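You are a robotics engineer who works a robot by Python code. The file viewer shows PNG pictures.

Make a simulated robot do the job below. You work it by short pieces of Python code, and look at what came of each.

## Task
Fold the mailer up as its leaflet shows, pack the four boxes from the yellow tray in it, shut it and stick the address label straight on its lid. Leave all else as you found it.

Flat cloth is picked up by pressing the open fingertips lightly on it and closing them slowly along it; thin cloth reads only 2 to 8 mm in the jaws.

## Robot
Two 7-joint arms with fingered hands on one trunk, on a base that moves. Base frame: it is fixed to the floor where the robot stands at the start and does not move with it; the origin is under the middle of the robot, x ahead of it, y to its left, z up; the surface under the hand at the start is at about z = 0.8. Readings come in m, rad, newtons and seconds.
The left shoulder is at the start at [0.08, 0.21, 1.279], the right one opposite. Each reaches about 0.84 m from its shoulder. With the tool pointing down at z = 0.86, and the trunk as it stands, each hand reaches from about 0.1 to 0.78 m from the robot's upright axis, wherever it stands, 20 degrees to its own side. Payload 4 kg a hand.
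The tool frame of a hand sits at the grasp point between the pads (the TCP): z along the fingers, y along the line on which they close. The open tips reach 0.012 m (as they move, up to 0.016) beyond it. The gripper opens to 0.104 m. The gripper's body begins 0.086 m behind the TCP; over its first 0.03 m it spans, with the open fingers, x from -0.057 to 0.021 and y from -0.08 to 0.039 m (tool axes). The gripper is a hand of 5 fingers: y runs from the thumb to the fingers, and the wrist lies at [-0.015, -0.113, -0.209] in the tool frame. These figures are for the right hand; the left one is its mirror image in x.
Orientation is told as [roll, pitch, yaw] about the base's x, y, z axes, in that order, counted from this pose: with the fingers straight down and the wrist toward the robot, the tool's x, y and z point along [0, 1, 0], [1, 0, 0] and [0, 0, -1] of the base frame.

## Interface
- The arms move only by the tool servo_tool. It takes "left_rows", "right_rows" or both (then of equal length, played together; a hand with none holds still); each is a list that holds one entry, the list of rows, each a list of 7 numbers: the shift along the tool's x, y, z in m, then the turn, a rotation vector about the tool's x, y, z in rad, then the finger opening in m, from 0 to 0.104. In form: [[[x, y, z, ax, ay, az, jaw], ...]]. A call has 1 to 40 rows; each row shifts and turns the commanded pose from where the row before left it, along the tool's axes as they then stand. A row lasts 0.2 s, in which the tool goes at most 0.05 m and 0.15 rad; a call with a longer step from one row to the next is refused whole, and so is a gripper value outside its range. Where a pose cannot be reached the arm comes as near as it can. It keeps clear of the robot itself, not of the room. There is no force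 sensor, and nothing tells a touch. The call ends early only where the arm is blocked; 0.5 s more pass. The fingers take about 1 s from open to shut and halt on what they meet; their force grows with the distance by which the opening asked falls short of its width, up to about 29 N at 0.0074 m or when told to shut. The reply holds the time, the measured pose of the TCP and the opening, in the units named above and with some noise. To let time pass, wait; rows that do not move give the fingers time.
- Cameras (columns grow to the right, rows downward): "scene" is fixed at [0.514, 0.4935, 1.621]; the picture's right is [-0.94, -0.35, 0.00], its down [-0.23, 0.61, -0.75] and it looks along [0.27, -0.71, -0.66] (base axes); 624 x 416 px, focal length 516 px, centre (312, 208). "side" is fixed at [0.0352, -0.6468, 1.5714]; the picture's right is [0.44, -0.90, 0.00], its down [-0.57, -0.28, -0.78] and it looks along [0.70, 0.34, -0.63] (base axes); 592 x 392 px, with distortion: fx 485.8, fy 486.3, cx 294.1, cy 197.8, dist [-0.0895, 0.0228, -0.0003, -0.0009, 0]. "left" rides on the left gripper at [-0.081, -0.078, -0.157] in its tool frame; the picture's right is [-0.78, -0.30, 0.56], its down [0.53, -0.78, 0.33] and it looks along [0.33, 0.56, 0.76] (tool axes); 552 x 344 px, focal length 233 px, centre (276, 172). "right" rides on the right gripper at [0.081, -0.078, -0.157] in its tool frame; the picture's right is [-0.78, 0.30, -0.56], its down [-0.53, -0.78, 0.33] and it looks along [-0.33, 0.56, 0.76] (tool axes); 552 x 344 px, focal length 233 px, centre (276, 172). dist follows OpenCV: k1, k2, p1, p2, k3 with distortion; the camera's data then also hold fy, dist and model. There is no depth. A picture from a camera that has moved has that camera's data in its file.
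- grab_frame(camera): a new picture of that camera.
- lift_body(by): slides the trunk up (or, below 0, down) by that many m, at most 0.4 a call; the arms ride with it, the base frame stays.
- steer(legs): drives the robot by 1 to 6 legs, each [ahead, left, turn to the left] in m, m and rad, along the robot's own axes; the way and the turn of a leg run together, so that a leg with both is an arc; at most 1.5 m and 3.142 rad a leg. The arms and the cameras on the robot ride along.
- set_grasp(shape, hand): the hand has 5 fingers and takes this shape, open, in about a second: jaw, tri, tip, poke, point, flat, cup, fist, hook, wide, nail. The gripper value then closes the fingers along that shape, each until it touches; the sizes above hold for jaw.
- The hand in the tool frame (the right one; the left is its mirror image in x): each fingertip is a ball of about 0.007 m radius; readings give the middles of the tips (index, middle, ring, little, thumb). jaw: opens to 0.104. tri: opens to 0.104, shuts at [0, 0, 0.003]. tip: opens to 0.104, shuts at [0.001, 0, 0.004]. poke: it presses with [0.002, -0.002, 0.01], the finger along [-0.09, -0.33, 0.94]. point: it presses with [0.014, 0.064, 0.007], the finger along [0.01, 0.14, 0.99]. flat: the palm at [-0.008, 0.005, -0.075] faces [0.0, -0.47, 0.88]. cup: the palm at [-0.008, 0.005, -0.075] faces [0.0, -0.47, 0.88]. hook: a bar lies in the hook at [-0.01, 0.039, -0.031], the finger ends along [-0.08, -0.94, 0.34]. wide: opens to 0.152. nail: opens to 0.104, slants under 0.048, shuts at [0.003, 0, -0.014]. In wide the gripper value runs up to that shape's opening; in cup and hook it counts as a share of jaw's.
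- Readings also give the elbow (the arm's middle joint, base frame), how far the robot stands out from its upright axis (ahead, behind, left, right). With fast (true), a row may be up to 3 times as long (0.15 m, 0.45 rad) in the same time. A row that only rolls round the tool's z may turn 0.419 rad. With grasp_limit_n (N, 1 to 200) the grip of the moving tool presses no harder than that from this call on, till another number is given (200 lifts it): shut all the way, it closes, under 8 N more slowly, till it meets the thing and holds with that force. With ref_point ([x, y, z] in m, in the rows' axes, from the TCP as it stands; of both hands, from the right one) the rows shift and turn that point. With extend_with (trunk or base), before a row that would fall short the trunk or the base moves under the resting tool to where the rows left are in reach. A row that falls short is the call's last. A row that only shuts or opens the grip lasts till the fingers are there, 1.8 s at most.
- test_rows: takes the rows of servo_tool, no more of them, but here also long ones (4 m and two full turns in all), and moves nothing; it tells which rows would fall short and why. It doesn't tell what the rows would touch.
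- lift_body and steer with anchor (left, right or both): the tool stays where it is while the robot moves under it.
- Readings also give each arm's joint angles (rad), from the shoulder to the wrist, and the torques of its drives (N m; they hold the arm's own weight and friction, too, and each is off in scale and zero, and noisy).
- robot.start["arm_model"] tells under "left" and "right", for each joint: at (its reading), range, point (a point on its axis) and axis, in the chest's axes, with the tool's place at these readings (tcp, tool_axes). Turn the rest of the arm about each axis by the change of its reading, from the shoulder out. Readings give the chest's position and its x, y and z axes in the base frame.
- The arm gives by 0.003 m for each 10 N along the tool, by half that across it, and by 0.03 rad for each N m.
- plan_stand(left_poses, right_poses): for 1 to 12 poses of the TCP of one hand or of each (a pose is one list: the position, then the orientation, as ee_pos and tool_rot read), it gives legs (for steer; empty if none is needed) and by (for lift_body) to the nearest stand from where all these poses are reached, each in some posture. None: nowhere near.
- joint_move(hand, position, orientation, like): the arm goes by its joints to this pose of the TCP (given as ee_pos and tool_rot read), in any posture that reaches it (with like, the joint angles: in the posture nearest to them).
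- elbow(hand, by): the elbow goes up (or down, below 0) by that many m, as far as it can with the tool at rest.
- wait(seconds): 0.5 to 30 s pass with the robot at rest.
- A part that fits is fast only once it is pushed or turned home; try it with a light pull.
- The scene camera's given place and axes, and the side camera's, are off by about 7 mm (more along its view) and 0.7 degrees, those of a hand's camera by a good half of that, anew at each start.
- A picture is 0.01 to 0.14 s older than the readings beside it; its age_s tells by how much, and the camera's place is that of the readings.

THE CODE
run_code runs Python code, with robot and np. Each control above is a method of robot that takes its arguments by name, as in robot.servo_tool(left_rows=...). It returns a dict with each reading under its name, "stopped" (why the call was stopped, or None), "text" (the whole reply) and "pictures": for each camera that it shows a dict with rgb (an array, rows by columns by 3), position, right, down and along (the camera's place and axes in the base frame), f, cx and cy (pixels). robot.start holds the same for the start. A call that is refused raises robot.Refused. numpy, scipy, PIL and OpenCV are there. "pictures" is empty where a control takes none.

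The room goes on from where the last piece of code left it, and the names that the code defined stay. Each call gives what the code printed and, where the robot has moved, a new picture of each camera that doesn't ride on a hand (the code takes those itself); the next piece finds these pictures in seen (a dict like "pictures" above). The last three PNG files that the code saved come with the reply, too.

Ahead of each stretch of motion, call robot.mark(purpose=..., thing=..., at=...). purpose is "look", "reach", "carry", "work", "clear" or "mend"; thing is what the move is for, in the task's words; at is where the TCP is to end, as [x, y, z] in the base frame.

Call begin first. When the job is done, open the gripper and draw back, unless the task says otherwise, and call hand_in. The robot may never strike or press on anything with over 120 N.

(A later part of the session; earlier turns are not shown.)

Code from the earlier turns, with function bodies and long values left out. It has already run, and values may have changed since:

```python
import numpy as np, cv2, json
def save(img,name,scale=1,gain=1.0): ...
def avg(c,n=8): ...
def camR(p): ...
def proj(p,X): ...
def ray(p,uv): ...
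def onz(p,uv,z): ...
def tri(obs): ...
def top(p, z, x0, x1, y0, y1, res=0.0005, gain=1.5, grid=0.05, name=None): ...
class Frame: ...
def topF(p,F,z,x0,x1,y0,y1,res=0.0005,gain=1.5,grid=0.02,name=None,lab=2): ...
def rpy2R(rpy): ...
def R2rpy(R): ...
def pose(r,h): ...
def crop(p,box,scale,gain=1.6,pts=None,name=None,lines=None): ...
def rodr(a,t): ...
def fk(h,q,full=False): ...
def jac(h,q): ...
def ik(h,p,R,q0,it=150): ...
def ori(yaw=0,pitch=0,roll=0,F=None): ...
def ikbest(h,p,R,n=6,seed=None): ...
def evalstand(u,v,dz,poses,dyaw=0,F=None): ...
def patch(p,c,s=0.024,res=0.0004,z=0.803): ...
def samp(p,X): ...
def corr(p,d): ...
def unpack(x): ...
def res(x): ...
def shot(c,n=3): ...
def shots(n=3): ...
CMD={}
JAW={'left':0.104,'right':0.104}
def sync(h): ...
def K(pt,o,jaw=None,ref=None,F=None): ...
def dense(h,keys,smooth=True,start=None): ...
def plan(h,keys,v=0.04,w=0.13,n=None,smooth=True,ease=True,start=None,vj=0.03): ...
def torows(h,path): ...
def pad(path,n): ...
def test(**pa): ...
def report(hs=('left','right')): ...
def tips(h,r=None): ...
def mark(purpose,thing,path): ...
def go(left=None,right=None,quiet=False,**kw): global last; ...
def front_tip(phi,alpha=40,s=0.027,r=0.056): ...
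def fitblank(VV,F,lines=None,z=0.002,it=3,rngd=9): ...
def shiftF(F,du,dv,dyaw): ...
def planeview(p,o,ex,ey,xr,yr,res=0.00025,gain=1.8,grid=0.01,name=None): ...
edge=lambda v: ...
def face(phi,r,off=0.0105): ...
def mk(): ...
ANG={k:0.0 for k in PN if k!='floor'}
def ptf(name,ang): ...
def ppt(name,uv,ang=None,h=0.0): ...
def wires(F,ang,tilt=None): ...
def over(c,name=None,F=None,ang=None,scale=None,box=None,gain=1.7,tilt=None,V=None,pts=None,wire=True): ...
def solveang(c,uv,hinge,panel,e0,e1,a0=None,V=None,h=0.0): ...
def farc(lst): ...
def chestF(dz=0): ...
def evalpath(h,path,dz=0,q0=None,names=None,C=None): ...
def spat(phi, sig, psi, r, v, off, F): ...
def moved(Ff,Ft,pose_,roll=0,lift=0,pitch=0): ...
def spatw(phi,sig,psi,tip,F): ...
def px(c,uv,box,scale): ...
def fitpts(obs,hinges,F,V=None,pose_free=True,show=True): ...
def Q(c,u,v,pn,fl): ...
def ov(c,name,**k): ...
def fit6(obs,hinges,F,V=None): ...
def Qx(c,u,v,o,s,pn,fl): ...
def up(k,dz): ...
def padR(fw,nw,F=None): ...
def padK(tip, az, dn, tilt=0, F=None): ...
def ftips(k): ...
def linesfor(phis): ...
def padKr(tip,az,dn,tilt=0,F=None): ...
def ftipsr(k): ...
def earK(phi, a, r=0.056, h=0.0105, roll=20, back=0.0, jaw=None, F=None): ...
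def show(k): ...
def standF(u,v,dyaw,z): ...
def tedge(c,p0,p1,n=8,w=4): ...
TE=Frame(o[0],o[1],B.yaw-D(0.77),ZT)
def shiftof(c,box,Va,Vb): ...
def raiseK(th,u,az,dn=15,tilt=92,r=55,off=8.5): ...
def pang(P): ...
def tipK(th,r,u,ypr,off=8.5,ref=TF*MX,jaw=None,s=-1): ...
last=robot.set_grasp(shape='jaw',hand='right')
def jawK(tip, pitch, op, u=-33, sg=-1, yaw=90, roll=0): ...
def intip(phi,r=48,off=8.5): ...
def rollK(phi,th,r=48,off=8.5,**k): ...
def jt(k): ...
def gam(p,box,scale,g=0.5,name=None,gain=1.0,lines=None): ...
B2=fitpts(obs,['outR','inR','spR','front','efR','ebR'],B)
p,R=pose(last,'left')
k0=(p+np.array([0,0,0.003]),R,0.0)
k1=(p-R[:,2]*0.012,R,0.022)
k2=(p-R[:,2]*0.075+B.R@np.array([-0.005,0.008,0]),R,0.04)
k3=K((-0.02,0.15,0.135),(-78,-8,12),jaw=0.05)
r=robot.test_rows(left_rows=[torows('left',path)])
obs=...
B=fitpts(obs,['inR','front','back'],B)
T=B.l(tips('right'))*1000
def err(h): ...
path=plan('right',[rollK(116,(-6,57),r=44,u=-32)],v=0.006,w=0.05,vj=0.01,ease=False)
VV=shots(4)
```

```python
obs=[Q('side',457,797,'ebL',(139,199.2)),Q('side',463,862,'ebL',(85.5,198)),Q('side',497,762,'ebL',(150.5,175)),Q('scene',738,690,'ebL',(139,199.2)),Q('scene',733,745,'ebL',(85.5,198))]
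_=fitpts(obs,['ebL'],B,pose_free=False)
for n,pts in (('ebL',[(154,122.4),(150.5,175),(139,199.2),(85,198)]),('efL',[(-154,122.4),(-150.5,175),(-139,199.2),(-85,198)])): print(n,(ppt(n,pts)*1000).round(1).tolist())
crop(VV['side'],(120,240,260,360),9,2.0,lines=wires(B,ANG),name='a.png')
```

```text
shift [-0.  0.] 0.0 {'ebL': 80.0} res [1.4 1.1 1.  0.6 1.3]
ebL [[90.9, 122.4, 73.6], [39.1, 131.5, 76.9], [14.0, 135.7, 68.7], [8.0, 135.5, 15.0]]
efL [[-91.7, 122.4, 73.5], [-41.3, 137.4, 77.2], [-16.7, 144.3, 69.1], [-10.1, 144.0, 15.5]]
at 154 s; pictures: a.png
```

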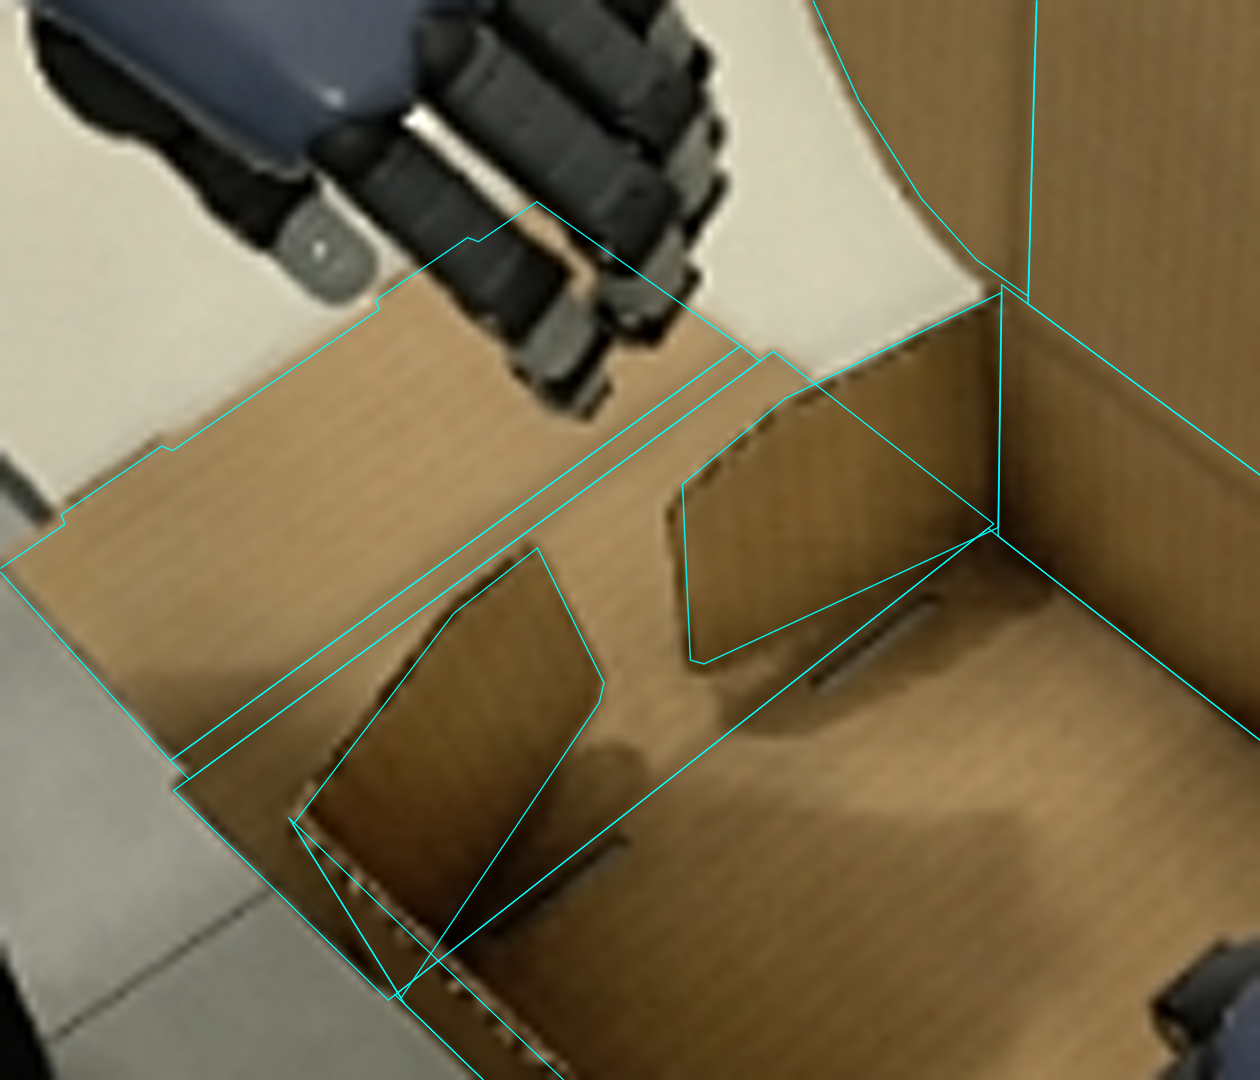

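```python
print(last['left_fingertips'], last['left_finger_gap'])
def twoK(front,back,a=47,dz=0,extra=0):
    an=dict(ANG); an.update(front=front,back=back)
    Pt=ppt('efL',(-150.9,122.4+a),an)*1000; Pi=ppt('ebL',(150.9,122.4+a),an)*1000
    d=(Pi-Pt)[:2]; L=np.sqrt(d@d-36); yaw=np.degrees(np.arctan2(d[1],d[0])+np.arctan2(6,L))
    o=(L-15)/1000; c=(Pt+Pi)/2+[0,0,7+dz]
    return K(c/1000,(yaw,0,0),jaw=o-extra/1000,ref=np.array([-0.003,-0.0005,0.003]))
kh=twoK(81.8,82.4,dz=6); print((B.l(kh[0])*1000).round(1),kh[2],np.degrees(R2rpy(B.R.T@kh[1]))[::-1].round(1))
kk=twoK(90,90); print((B.l(kk[0])*1000).round(1),kk[2],np.degrees(R2rpy(B.R.T@kk[1]))[::-1].round(1))
pl=plan('left',[K((-0.012,0.145,0.135),(-35,-4,5),jaw=0.062),up(kh,0.015),kh],v=0.03,w=0.14)
pr=plan('right',[rollK(101,(-6,66),r=46,u=-32)],v=0.006,w=0.05,vj=0.01,ease=False)
print([ (jt(k),round(k[2],3)) for k in pr])
evalpath('left',pl[::2]+pl[-1:],q0=np.array(last['left_joint angles'])); test(left=pl)
```

```text
[[-0.0064, 0.0316, 0.0039], [0.0115, 0.032, 0.0037], [0.0266, 0.0312, 0.0003], [0.0418, 0.0343, -0.0123], [0.0002, -0.0335, 0.0036]] 0.0483
[ -0.5 136.2  92.7] 0.07622666310396796 [0.5 0.  0. ]
[ -0.2 136.2  81.1] 0.056214831608743285 [0.6 0.  0. ]
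[([[-21.0, -75.0, 75.0], [-32.0, -132.0, 63.0]], 0.043), ([[-21.0, -74.0, 81.0], [-32.0, -132.0, 68.0]], 0.045)]
0     err 0.000 0.00 marg 0.35 j1 [ 1.51  1.25 -2.05  2.07  1.44 -0.58 -0.81] elb [ 0.08  0.5  -0.09] wr [ 0.29  0.3  -0.15] wr_h 0.334
1     err 0.000 0.00 marg 0.39 j1 [ 1.47  1.27 -2.11  2.15  0.95 -0.54 -0.12] elb [ 0.09  0.5  -0.08] wr [ 0.27  0.27 -0.14] wr_h 0.337
2     err 0.000 0.00 marg 0.37 j4 [ 1.42  1.23 -2.13  2.19  0.56 -0.69  0.44] elb [ 0.1   0.5  -0.09] wr [ 0.26  0.25 -0.14] wr_h 0.337
3     err 0.000 0.00 marg 0.35 j4 [ 1.34  1.16 -2.14  2.21  0.34 -0.92  0.83] elb [ 0.12  0.49 -0.11] wr [ 0.26  0.22 -0.14] wr_h 0.335
4     err 0.000 0.00 marg 0.37 j4 [ 1.25  1.06 -2.11  2.2   0.24 -1.16  1.1 ] elb [ 0.14  0.47 -0.14] wr [ 0.26  0.19 -0.15] wr_h 0.333
5     err 0.000 0.00 marg 0.44 j4 [ 1.19  0.93 -2.11  2.12  0.15 -1.32  1.29] elb [ 0.15  0.45 -0.17] wr [ 0.27  0.17 -0.17] wr_h 0.313
6     err 0.000 0.00 marg 0.43 j3 [ 1.2   0.92 -2.14  2.09  0.12 -1.29  1.3 ] elb [ 0.15  0.45 -0.17] wr [ 0.27  0.17 -0.18] wr_h 0.302
left 12 every row is in reach
at 154 s; pictures: scene, side
```

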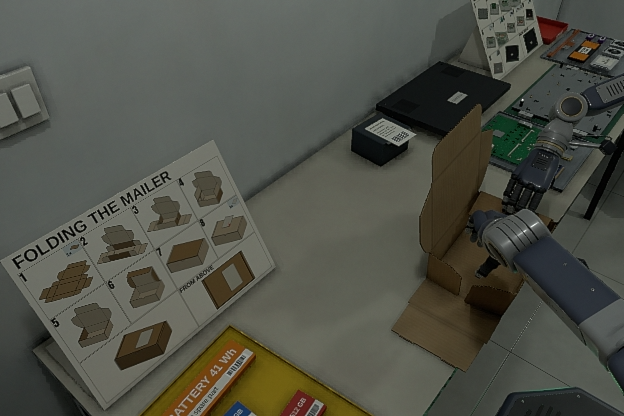

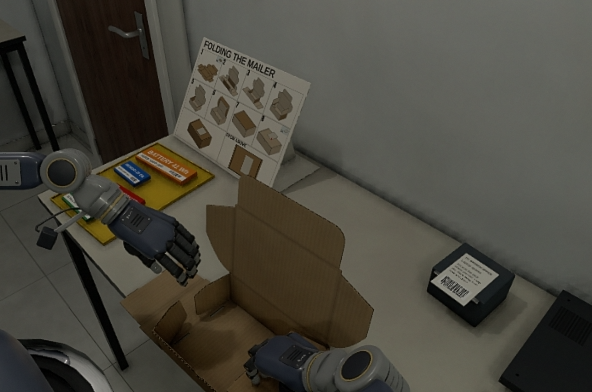

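```python
pr=plan('right',[rollK(103,(-6,66),r=45,u=-32)],v=0.006,w=0.05,vj=0.01,ease=False)
mark('mend','left ears of the mailer',pl); go(left=pl,right=pr)
TL=B.l(tips('left'))*1000; print(TL.round(1)); print((B.l(tips('right'))*1000).round(1))
VV=shots(5); P=tips('left')[[0,4]]; P2=P-[0,0,0.013]
ov('left','a.png',gain=2.4,pts=np.vstack([P,P2]))
crop(VV['side'],(120,220,260,340),9,2.0,lines=wires(B,ANG),name='b.png',pts=np.vstack([P,P2]))
crop(VV['scene'],(410,220,540,330),10,2.4,lines=wires(B,ANG),name='c.png',pts=np.vstack([P,P2]))
```

```text
t 156.6 chest z 1.2786
left tcp [ -1.4 136.5  91.1] ypr [ 0.4 -0.1  0.1] err [-0.9  0.3 -1.6] [ 0.1 -0.1 -0.1] gap 0.0765 q [ 1.55  0.59 -2.16  2.11 -0.   -1.31  0.88] tau [0.17, 1.29, 2.19, 7.96, -0.76, 0.59, -0.1]
right tcp [ -33.  -101.2   74.9] ypr [ 89.8 -12.4   0.1] err [-1.   2.3 -1.9] [-0.9  0.1 -0.2] gap 0.0435 q [ 1.    1.14 -2.04  1.64  2.01 -0.72 -1.37] tau [-1.17, 8.72, 2.56, 1.79, -0.23, -0.02, 0.01]
[[ 43.8 130.2  87.3]
 [ 43.4 147.3  87.3]
 [ 44.  164.1  90.6]
 [ 43.9 179.7 105.3]
 [-48.  136.4  88.1]]
[[ -39.5  -71.7   76.8]
 [ -21.8  -69.7   77.8]
 [  -5.5  -76.6   79.3]
 [   9.4  -78.6   92.3]
 [ -33.6 -129.9   65.5]]
at 157 s; pictures: scene, side, a.png, b.png, c.png
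```

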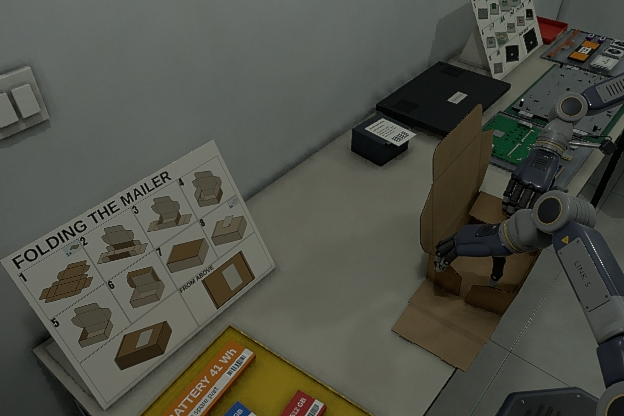

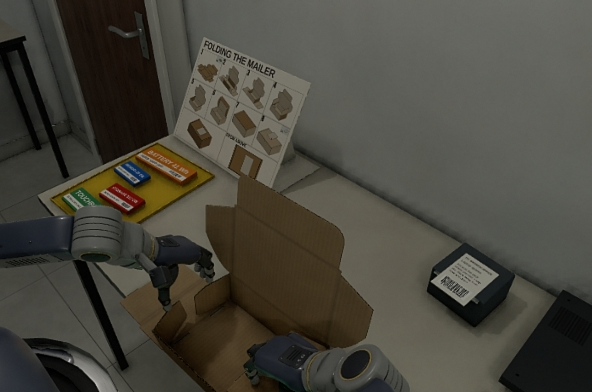

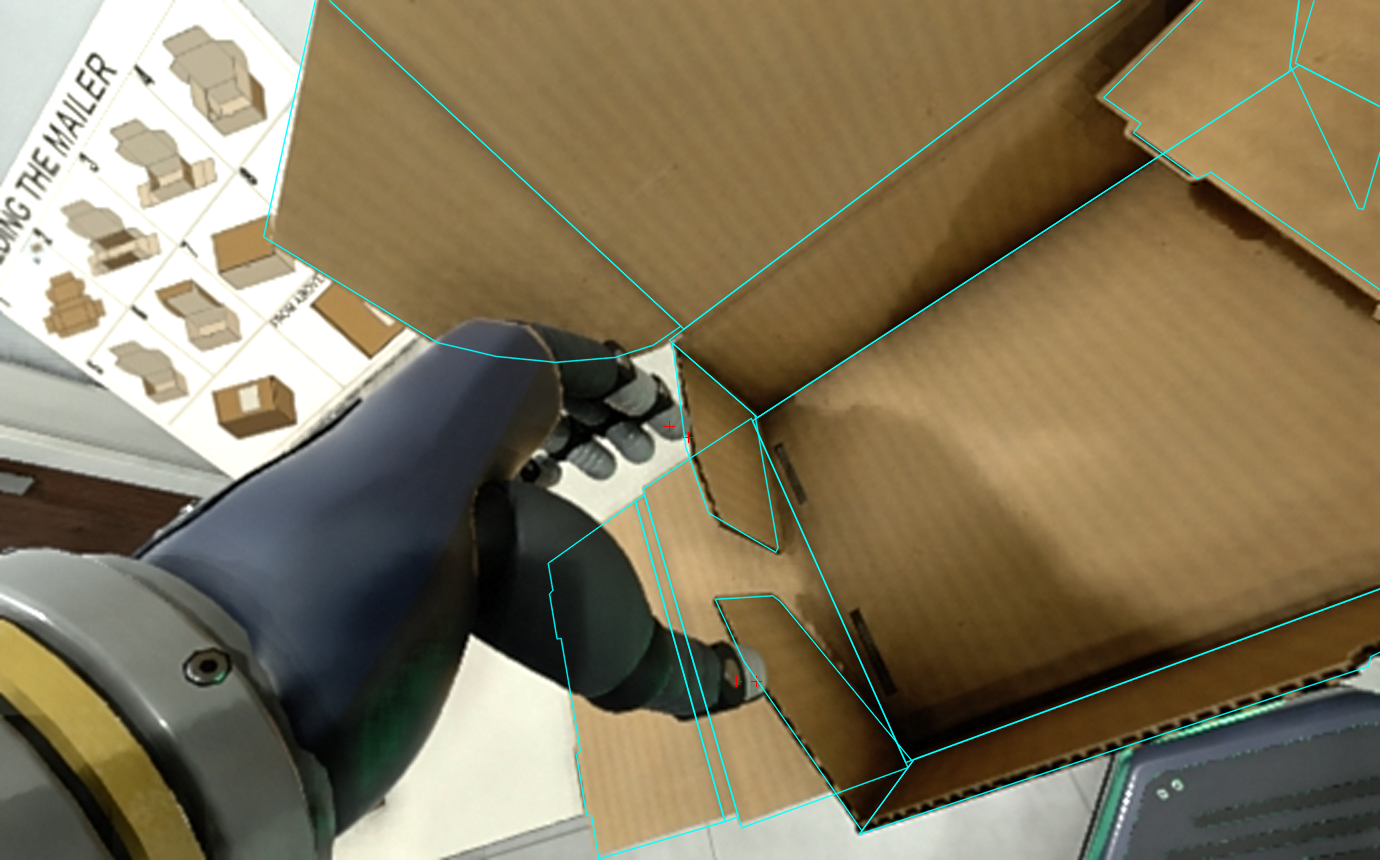

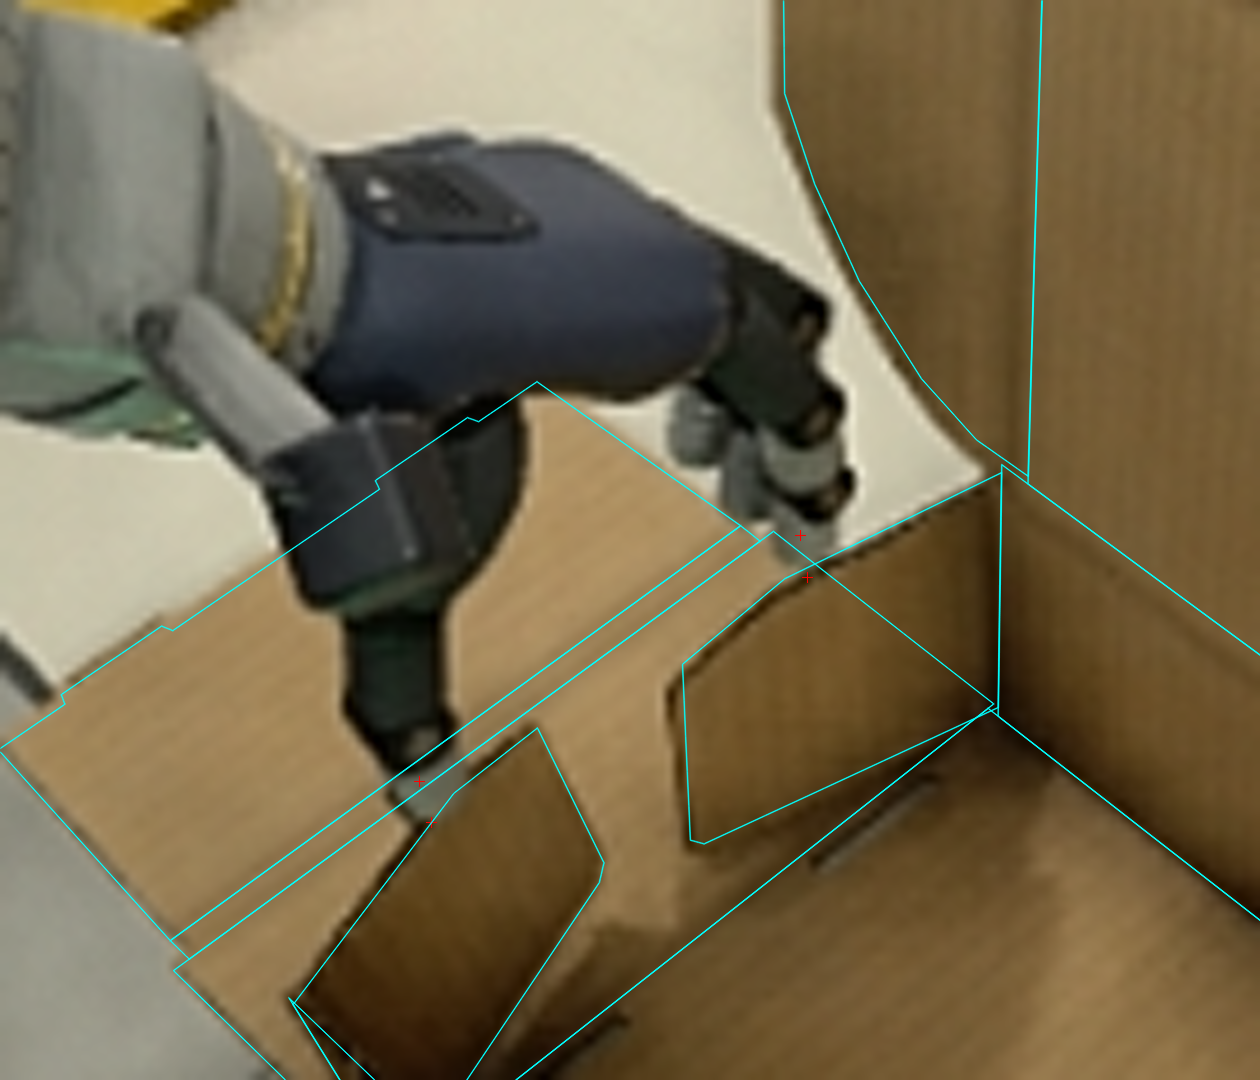

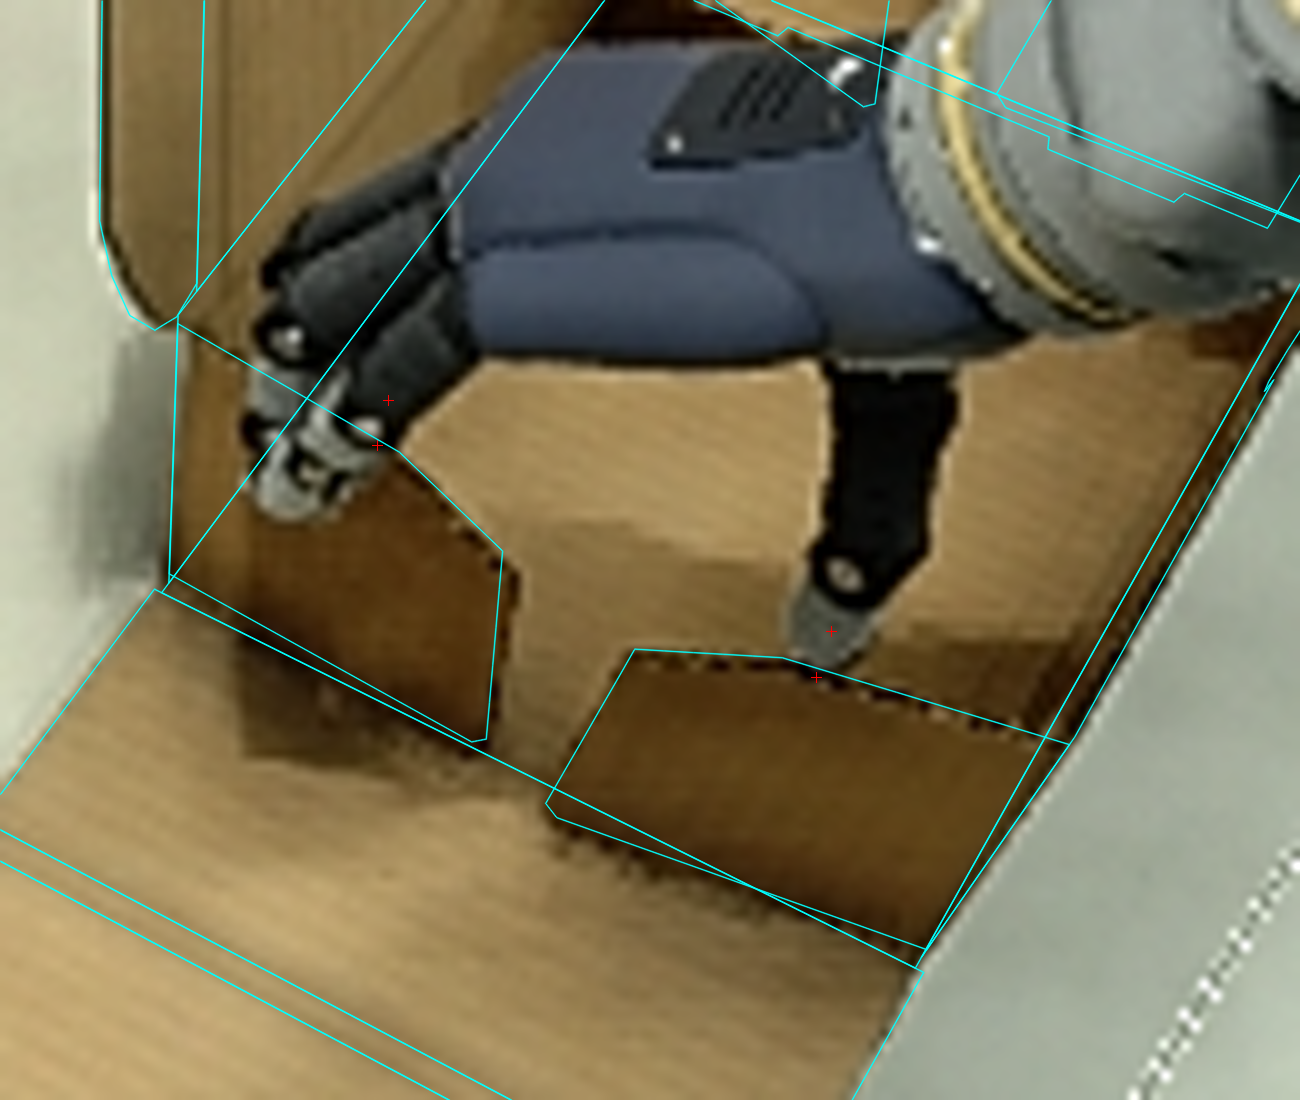

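```python
k1=twoK(81.8,82.4,dz=-5); k2=twoK(86,86,dz=-7.5,extra=2); k3=twoK(90,90,dz=-9.5,extra=3)
pl=plan('left',[k1],v=0.007,ease=False)+plan('left',[k2,k3],v=0.005,vj=0.006,start=k1,ease=False)
print([((B.l(k[0])*1000).round(1).tolist(),round(k[2],4)) for k in pl])
mark('work','front and back walls of the mailer',pl); go(left=pl)
print((B.l(tips('left'))*1000).round(1)); print((B.l(tips('right'))*1000).round(1))
VV=shots(5); A2=dict(ANG); A2.update(front=89,back=89)
ov('left','a.png',gain=2.2,ang=A2); ov('side','b.png',ang=A2); ov('scene','c.png',ang=A2)
```

```text
[([-0.5, 136.2, 87.2], 0.0762), ([-0.5, 136.2, 81.7], 0.0762), ([-0.3, 136.2, 79.3], 0.0705), ([-0.1, 136.2, 76.9], 0.0647), ([-0.1, 136.2, 74.3], 0.059), ([-0.2, 136.2, 71.6], 0.0532)]
t 158.3 chest z 1.2791
left tcp [ -1.1 133.9  75.7] ypr [ 0.2 -0.7 -0.2] err [-0.9 -2.3  4.1] [-0.2 -0.7 -0.4] gap 0.0512 q [ 1.56  0.6  -2.22  2.06 -0.04 -1.24  0.92] tau [0.38, 1.3, 0.99, 2.85, -0.11, -0.11, -0.13]
right tcp [ -34.2 -104.1   73.7] ypr [ 90.  -11.9   0.3] err [-2.2 -0.6 -3.1] [-1.4  0.3  0.1] gap 0.0435 q [ 0.99  1.14 -2.05  1.63  2.   -0.72 -1.36] tau [-0.53, 8.47, 4.23, 2.83, 0.38, 0.07, 0.03]
[[ 30.6 128.   73.3]
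 [ 32.5 145.3  72.1]
 [ 33.1 160.7  76.5]
 [ 34.8 177.1  87.9]
 [-36.2 133.9  72.4]]
[[ -40.9  -74.7   75.3]
 [ -23.4  -72.2   76.6]
 [  -7.5  -80.8   77.6]
 [   8.1  -81.3   90.7]
 [ -34.8 -133.    64.6]]
at 158 s; pictures: scene, side, a.png, b.png, c.png
```

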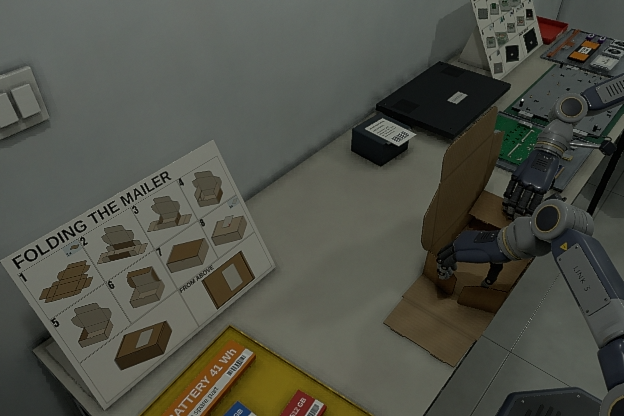

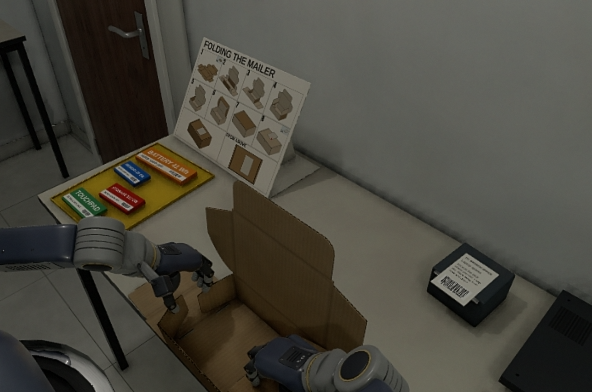

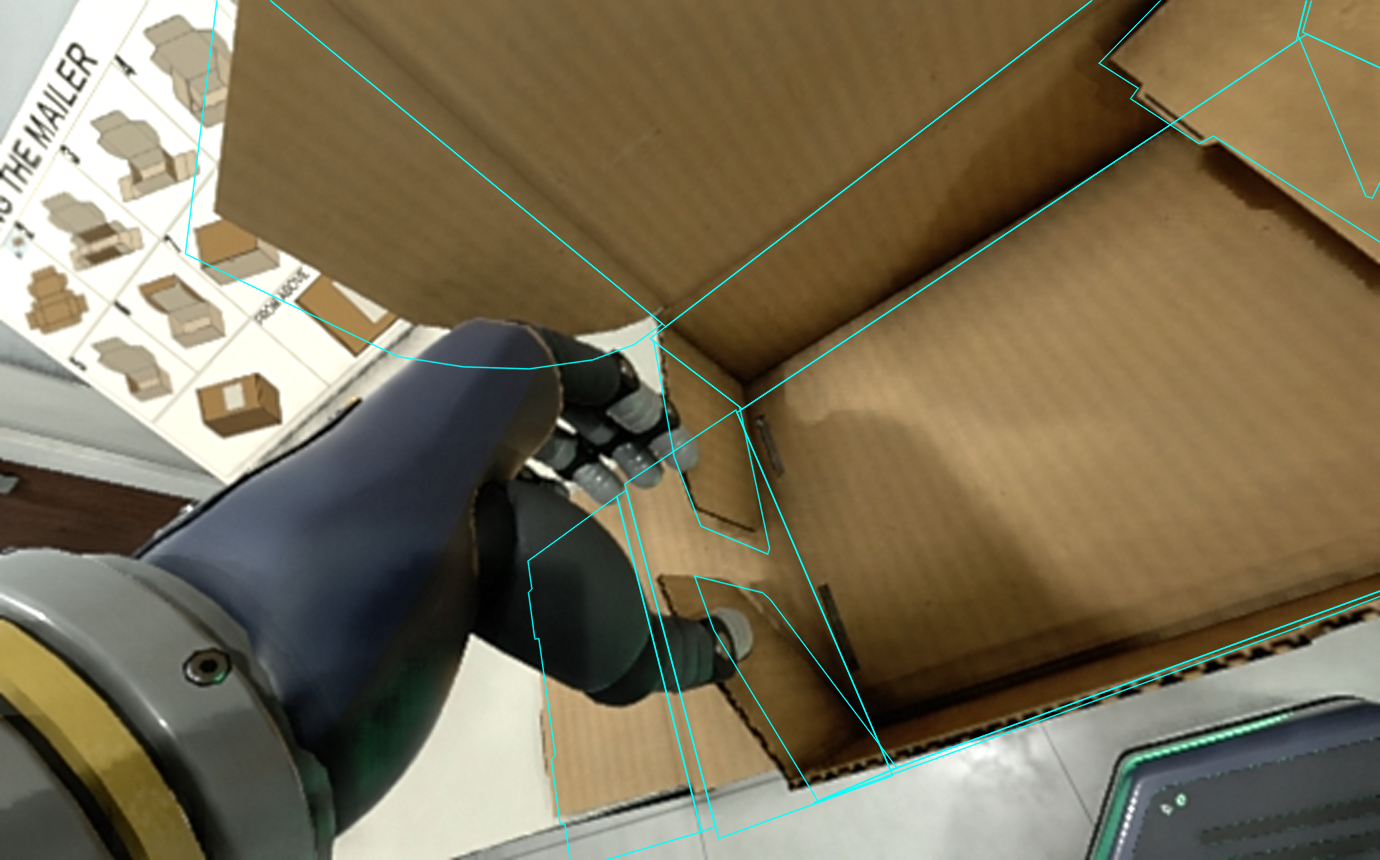

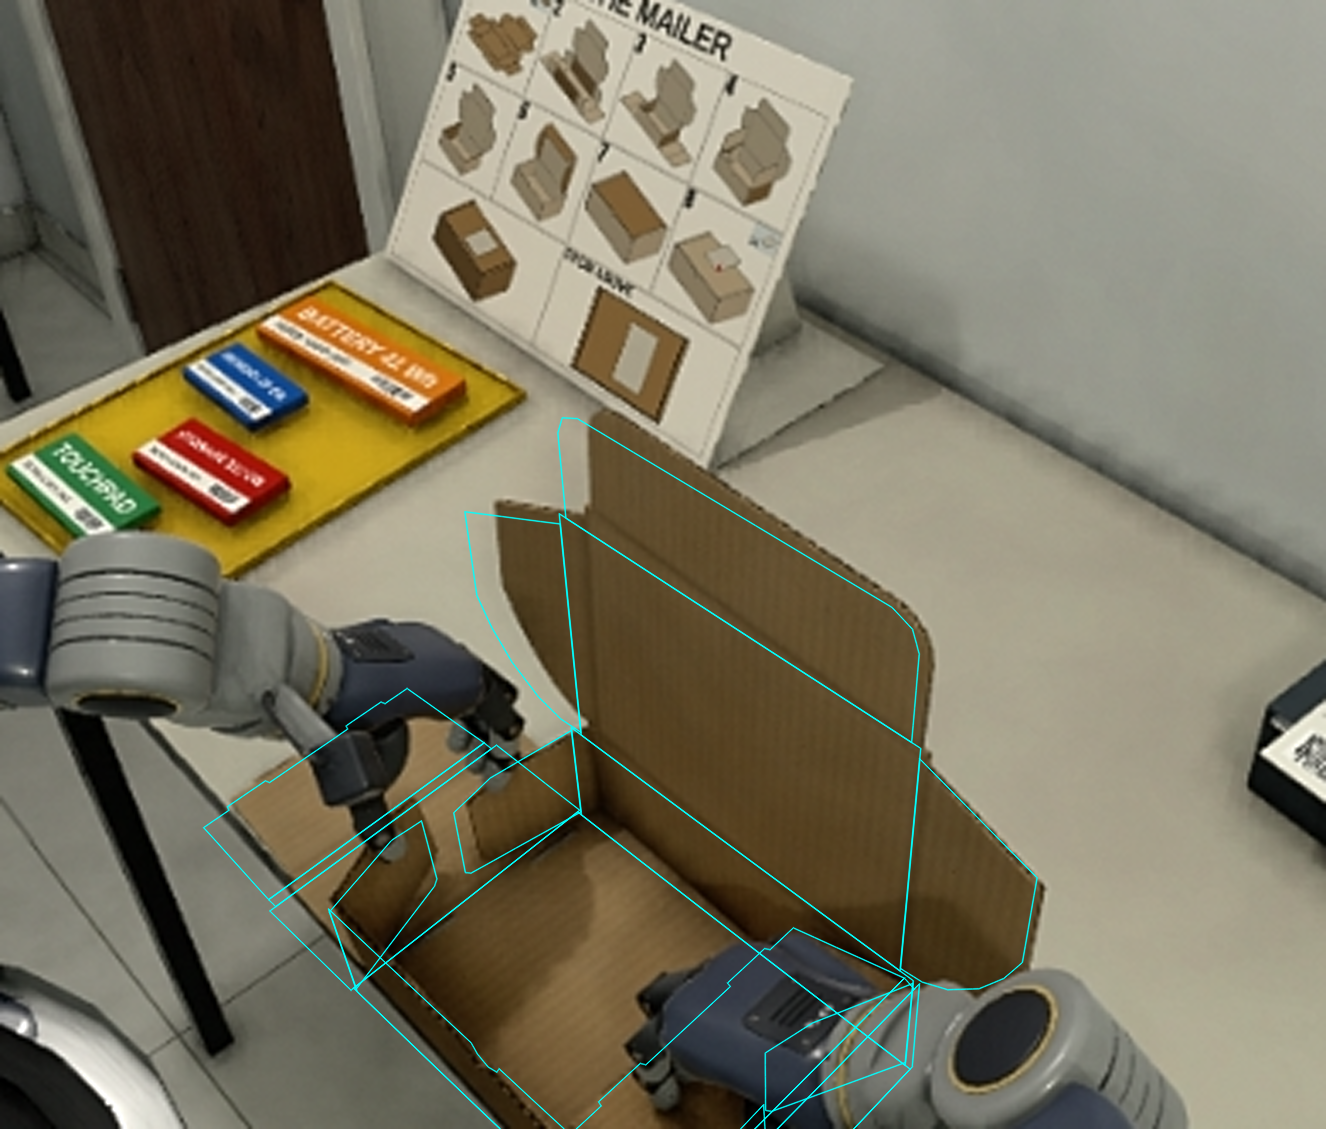

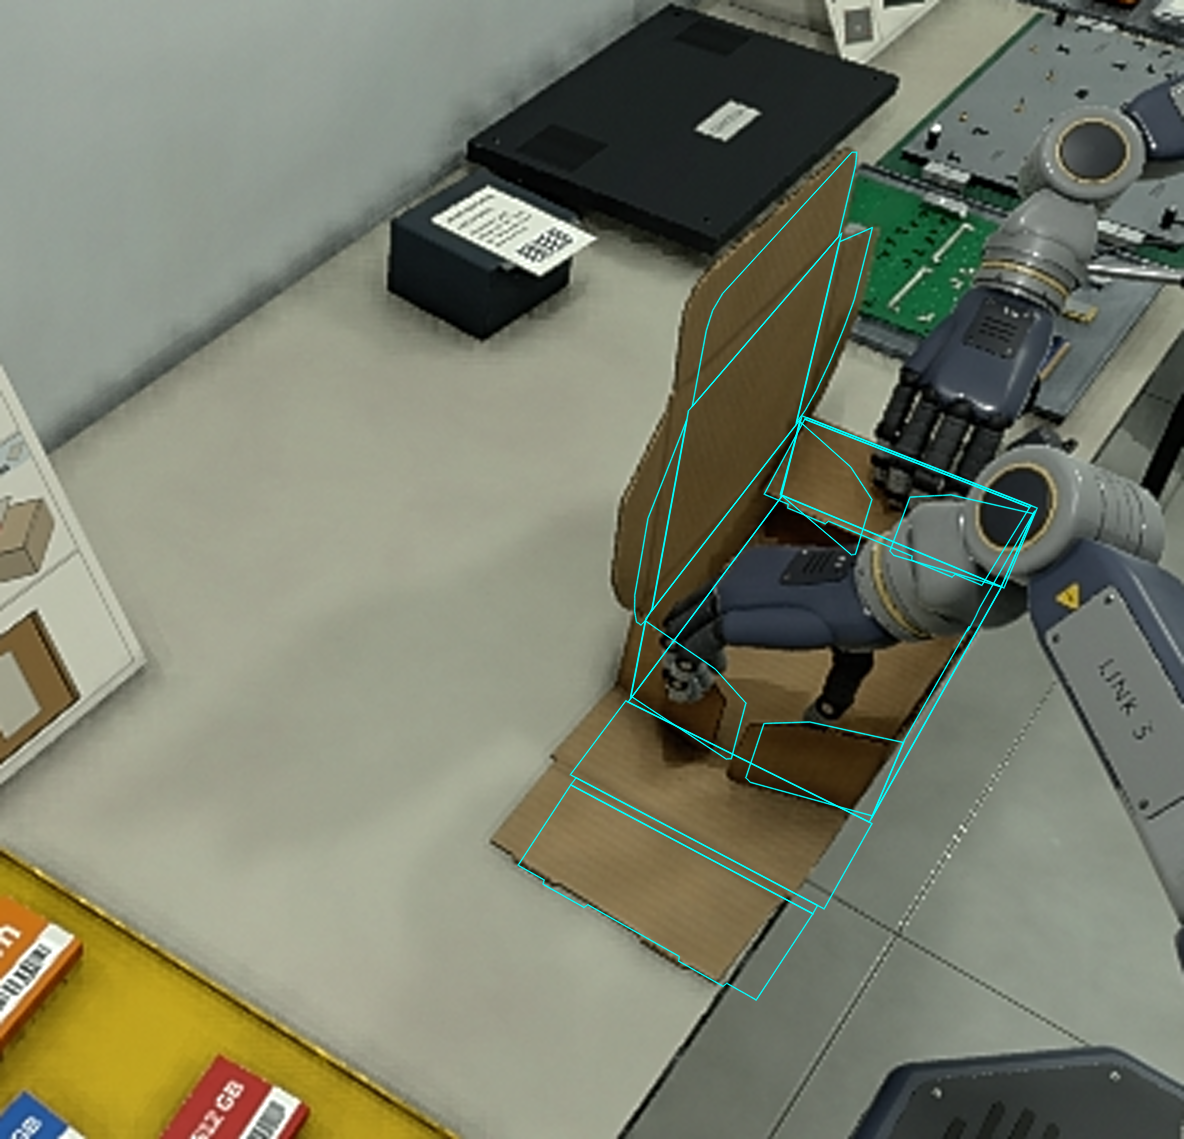

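```python
ANG.update(back=89)
obs=[Q('scene',490,843,'inL',(75.5,280)),Q('scene',720,981,'inL',(-75.5,280)),Q('scene',551,756,'outL',(83,201.2)),Q('side',495,501,'dL',(287,180)),Q('side',1045,886,'dR',(287,-180)),Q('scene',879,229,'dR',(287,-180)),
Q('left',216,212,'dL',(287,180)),Q('left',745,383,'floor',(80,123)),Q('left',657,320,'back',(156.3,122.4)),Q('left',790,790,'front',(-156.5,122.4)),Q('side',330,903,'front',(-156.5,122.4)),
Q('left',658,577,'efL',(-139,199.2)),Q('left',697,510,'ebL',(139,199.2)),Q('left',755,530,'ebL',(85.5,198)),Q('left',1112,60,'inR',(75.5,-280)),Q('left',556,818,'inL',(-75.5,280))]
B=fitpts(obs,['inR','front','back','efL','ebL'],B)
print('yaw vs table',np.degrees(B.yaw-TE.yaw), 'centre in TE',(TE.l(B.o)*1000).round(1))
print((B.l(tips('left'))*1000).round(1)); print((B.l(tips('right'))*1000).round(1)); report()
for n,pts in (('ebL',[(154,122.4),(150.5,175),(139,199.2),(85,198)]),('efL',[(-154,122.4),(-150.5,175),(-139,199.2),(-85,198)])): print(n,(ppt(n,pts)*1000).round(1).tolist())
P=tips('left')[[0,4]]
crop(VV['side'],(130,240,250,350),10,2.2,lines=wires(B,ANG),name='a.png',pts=P)
crop(VV['scene'],(410,230,540,330),10,2.6,lines=wires(B,ANG),name='b.png',pts=P)
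ov('right','c.png',gain=2.2)
```

```text
shift [ 5.  -0.1] -3.08 {'inR': 45.9, 'front': 83.1, 'back': 89.0, 'efL': 65.8, 'ebL': 78.8} res [0.8 1.2 0.5 1.1 1.9 0.8 5.  2.4 3.2 1.  1.1 0.1 5.2 1.3 0.3 0.9]
yaw vs table 0.43177543207074315 centre in TE [79.8 14.8  0. ]
[[ 18.6 129.3  73.3]
 [ 19.6 146.6  72.1]
 [ 19.4 162.   76.5]
 [ 20.2 178.5  87.9]
 [-48.3 131.6  72.4]]
[[ -41.8  -76.9   75.3]
 [ -24.4  -73.5   76.6]
 [  -8.2  -81.3   77.6]
 [   7.5  -80.9   90.7]
 [ -32.6 -134.9   64.6]]
left tcp [-13.3 133.5  75.7] ypr [ 3.3 -0.7 -0.2] err [-0.8 -2.3  4.1] [-0.1 -0.7 -0.4] gap 0.0512 q [ 1.56  0.6  -2.22  2.06 -0.04 -1.24  0.92] tau [0.38, 1.3, 0.99, 2.85, -0.11, -0.11, -0.13]
right tcp [ -33.6 -106.    73.7] ypr [ 93.1 -11.9   0.3] err [-2.2 -0.8 -3.1] [-1.4  0.3  0.1] gap 0.0435 q [ 0.99  1.14 -2.05  1.63  2.   -0.72 -1.36] tau [-0.53, 8.47, 4.23, 2.83, 0.38, 0.07, 0.03]
ebL [[82.6, 122.4, 74.2], [30.9, 132.6, 71.6], [7.0, 137.3, 60.5], [7.2, 137.1, 6.5]]
efL [[-90.0, 122.4, 73.7], [-42.0, 144.0, 76.0], [-18.7, 153.9, 67.2], [-13.3, 153.4, 13.5]]
at 158 s; pictures: a.png, b.png, c.png
```

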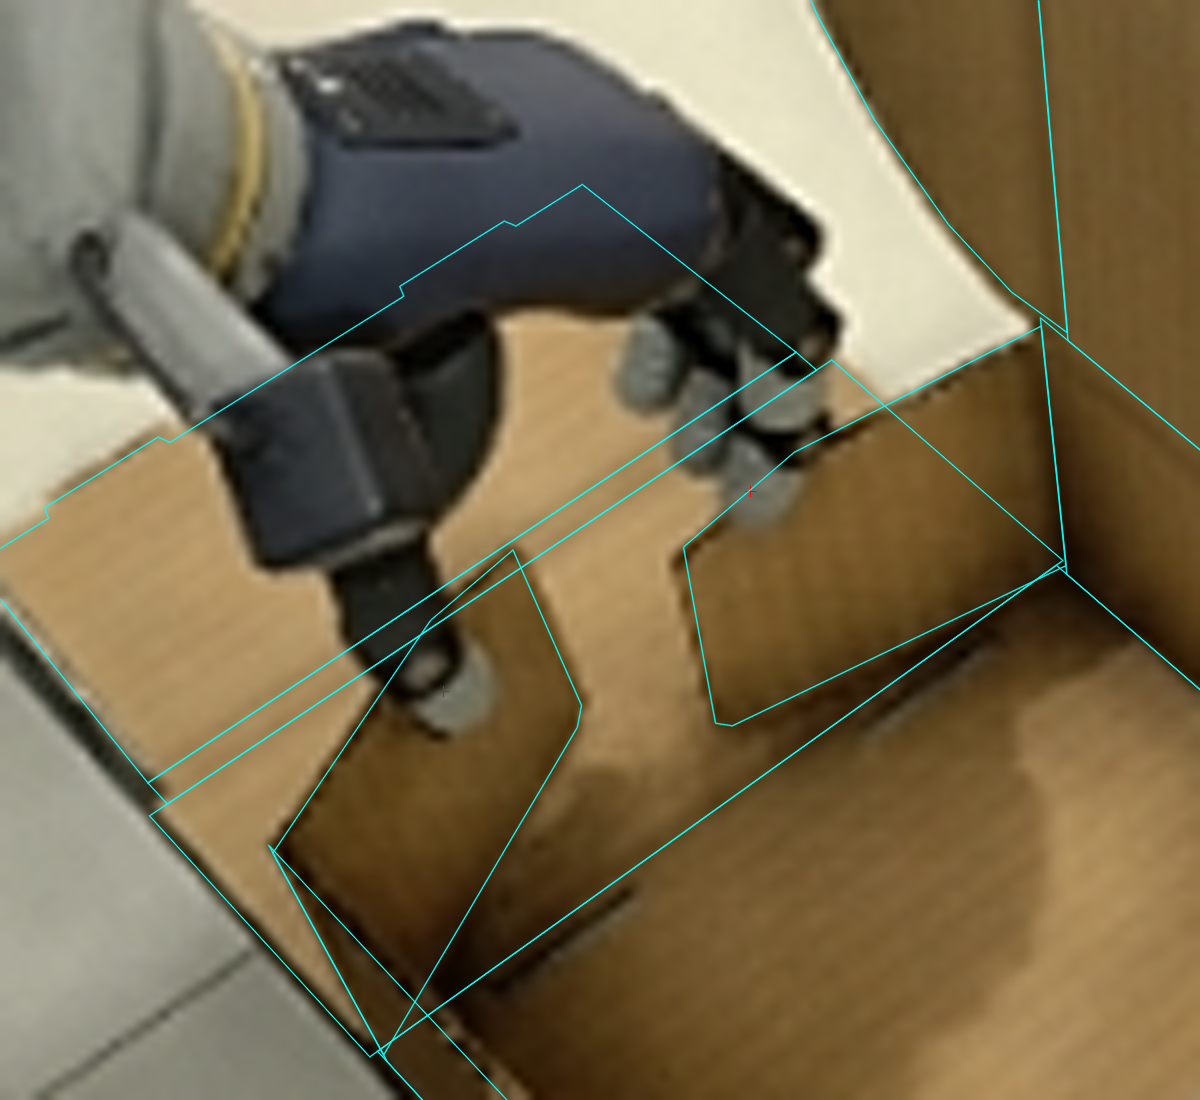

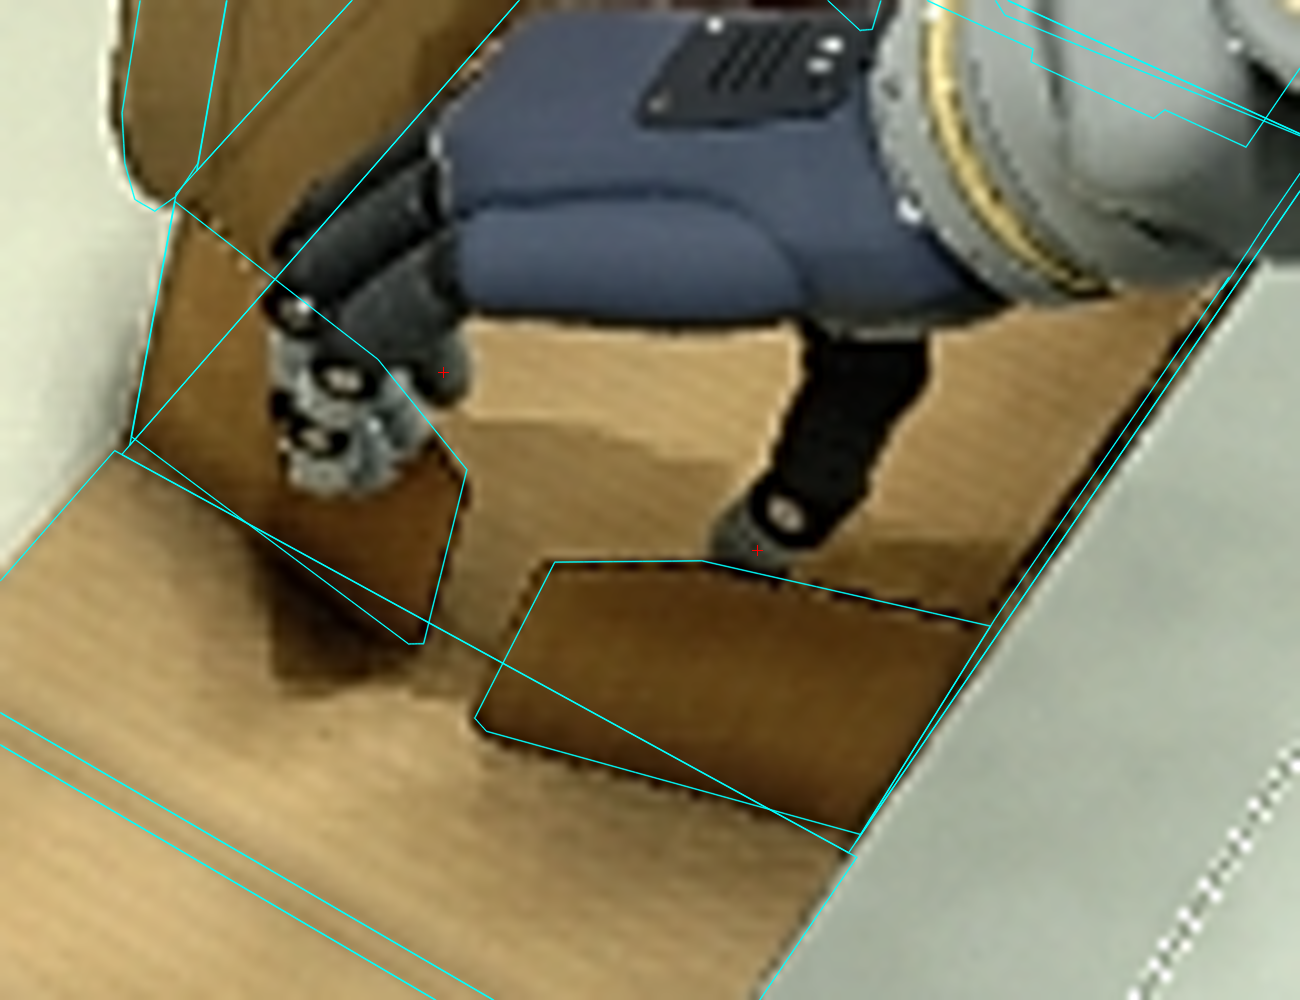

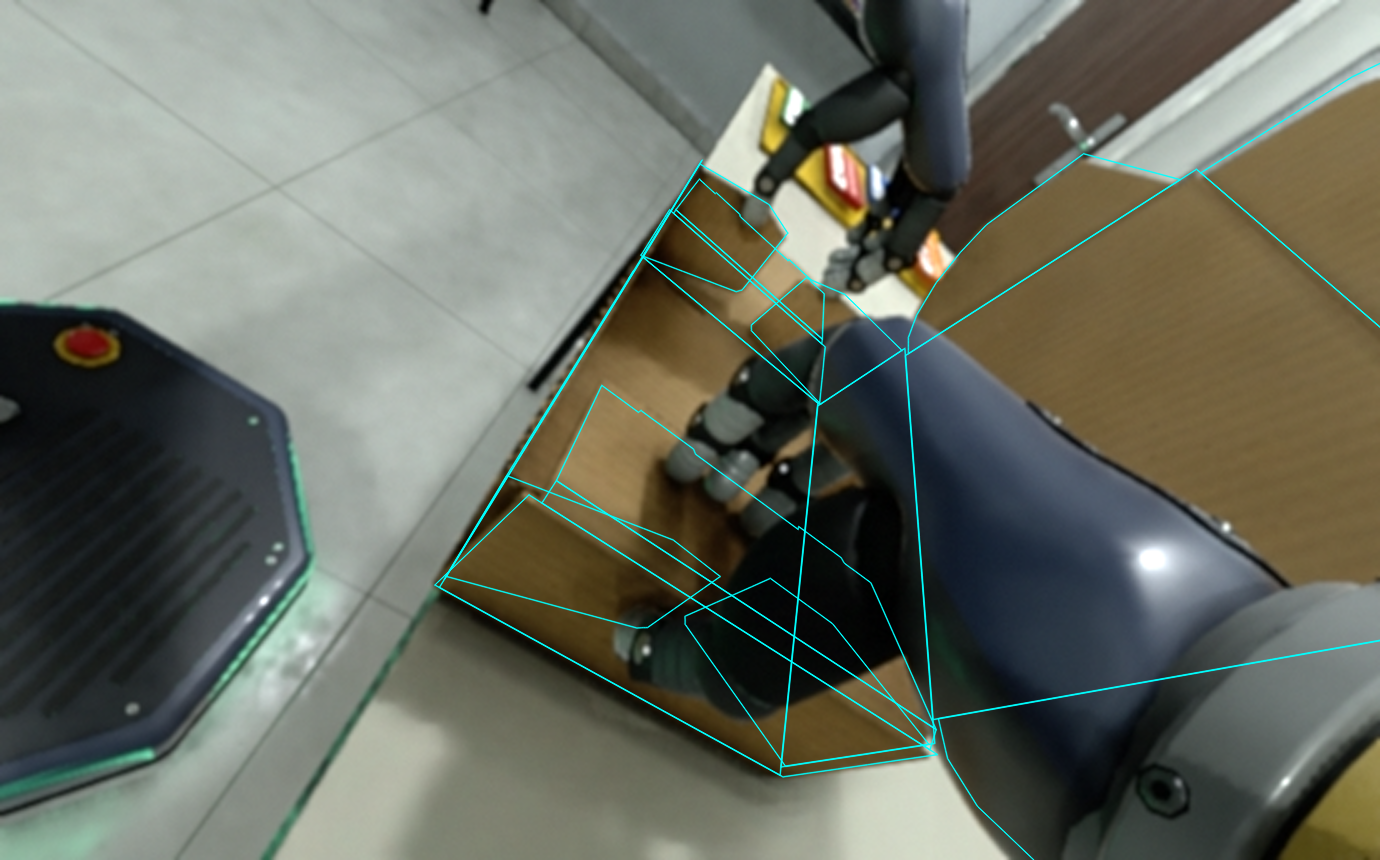

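```python
sync('right'); print(JAW)
path=plan('right',[rollK(124,(-8,52),r=46,u=-30)],v=0.007,w=0.05,vj=0.01,ease=False)
print([ (jt(k),round(k[2],3)) for k in path])
mark('work','inner panel of the right side wall',[rollK(180,(-8,31),r=46)])
go(right=path); print((B.l(tips('right'))*1000).round(1)); print((B.l(tips('left'))*1000).round(1))
VV=shots(4); ov('left','a.png',gain=2.4); ov('side','b.png')
```

```text
{'left': 0.05321483160874328, 'right': 0.0438114056268548}
[([[-22.0, -76.0, 69.0], [-31.0, -134.0, 60.0]], 0.043), ([[-19.0, -77.0, 62.0], [-30.0, -134.0, 54.0]], 0.043)]
t 159.3 chest z 1.2793
left tcp [-11.6 135.6  68.5] ypr [3.3 0.1 0.1] err [ 0.9 -0.2 -3.1] [ 0.1  0.1 -0.3] gap 0.0488 q [ 1.56  0.59 -2.22  2.05 -0.04 -1.24  0.92] tau [-0.25, 1.37, 1.52, 8.63, -0.88, 0.52, -0.01]
right tcp [ -29.1 -105.1   59.6] ypr [90.  -9.9 -0.3] err [ 0.9  0.2 -1.2] [ 0.4 -0.3 -0. ] gap 0.043 q [ 0.98  1.15 -2.09  1.64  1.94 -0.64 -1.28] tau [0.02, 8.84, 3.81, 2.77, 0.2, 0.25, 0.01]
[[ -35.7  -75.6   60.2]
 [ -18.2  -76.5   60.7]
 [  -1.9  -81.1   62.9]
 [  13.1  -81.7   76.3]
 [ -28.7 -135.3   51.6]]
[[ 20.9 132.2  65.2]
 [ 19.2 147.7  65. ]
 [ 21.1 164.1  69. ]
 [ 22.1 180.6  80.4]
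 [-40.7 133.9  66. ]]
at 159 s; pictures: scene, side, a.png, b.png
```

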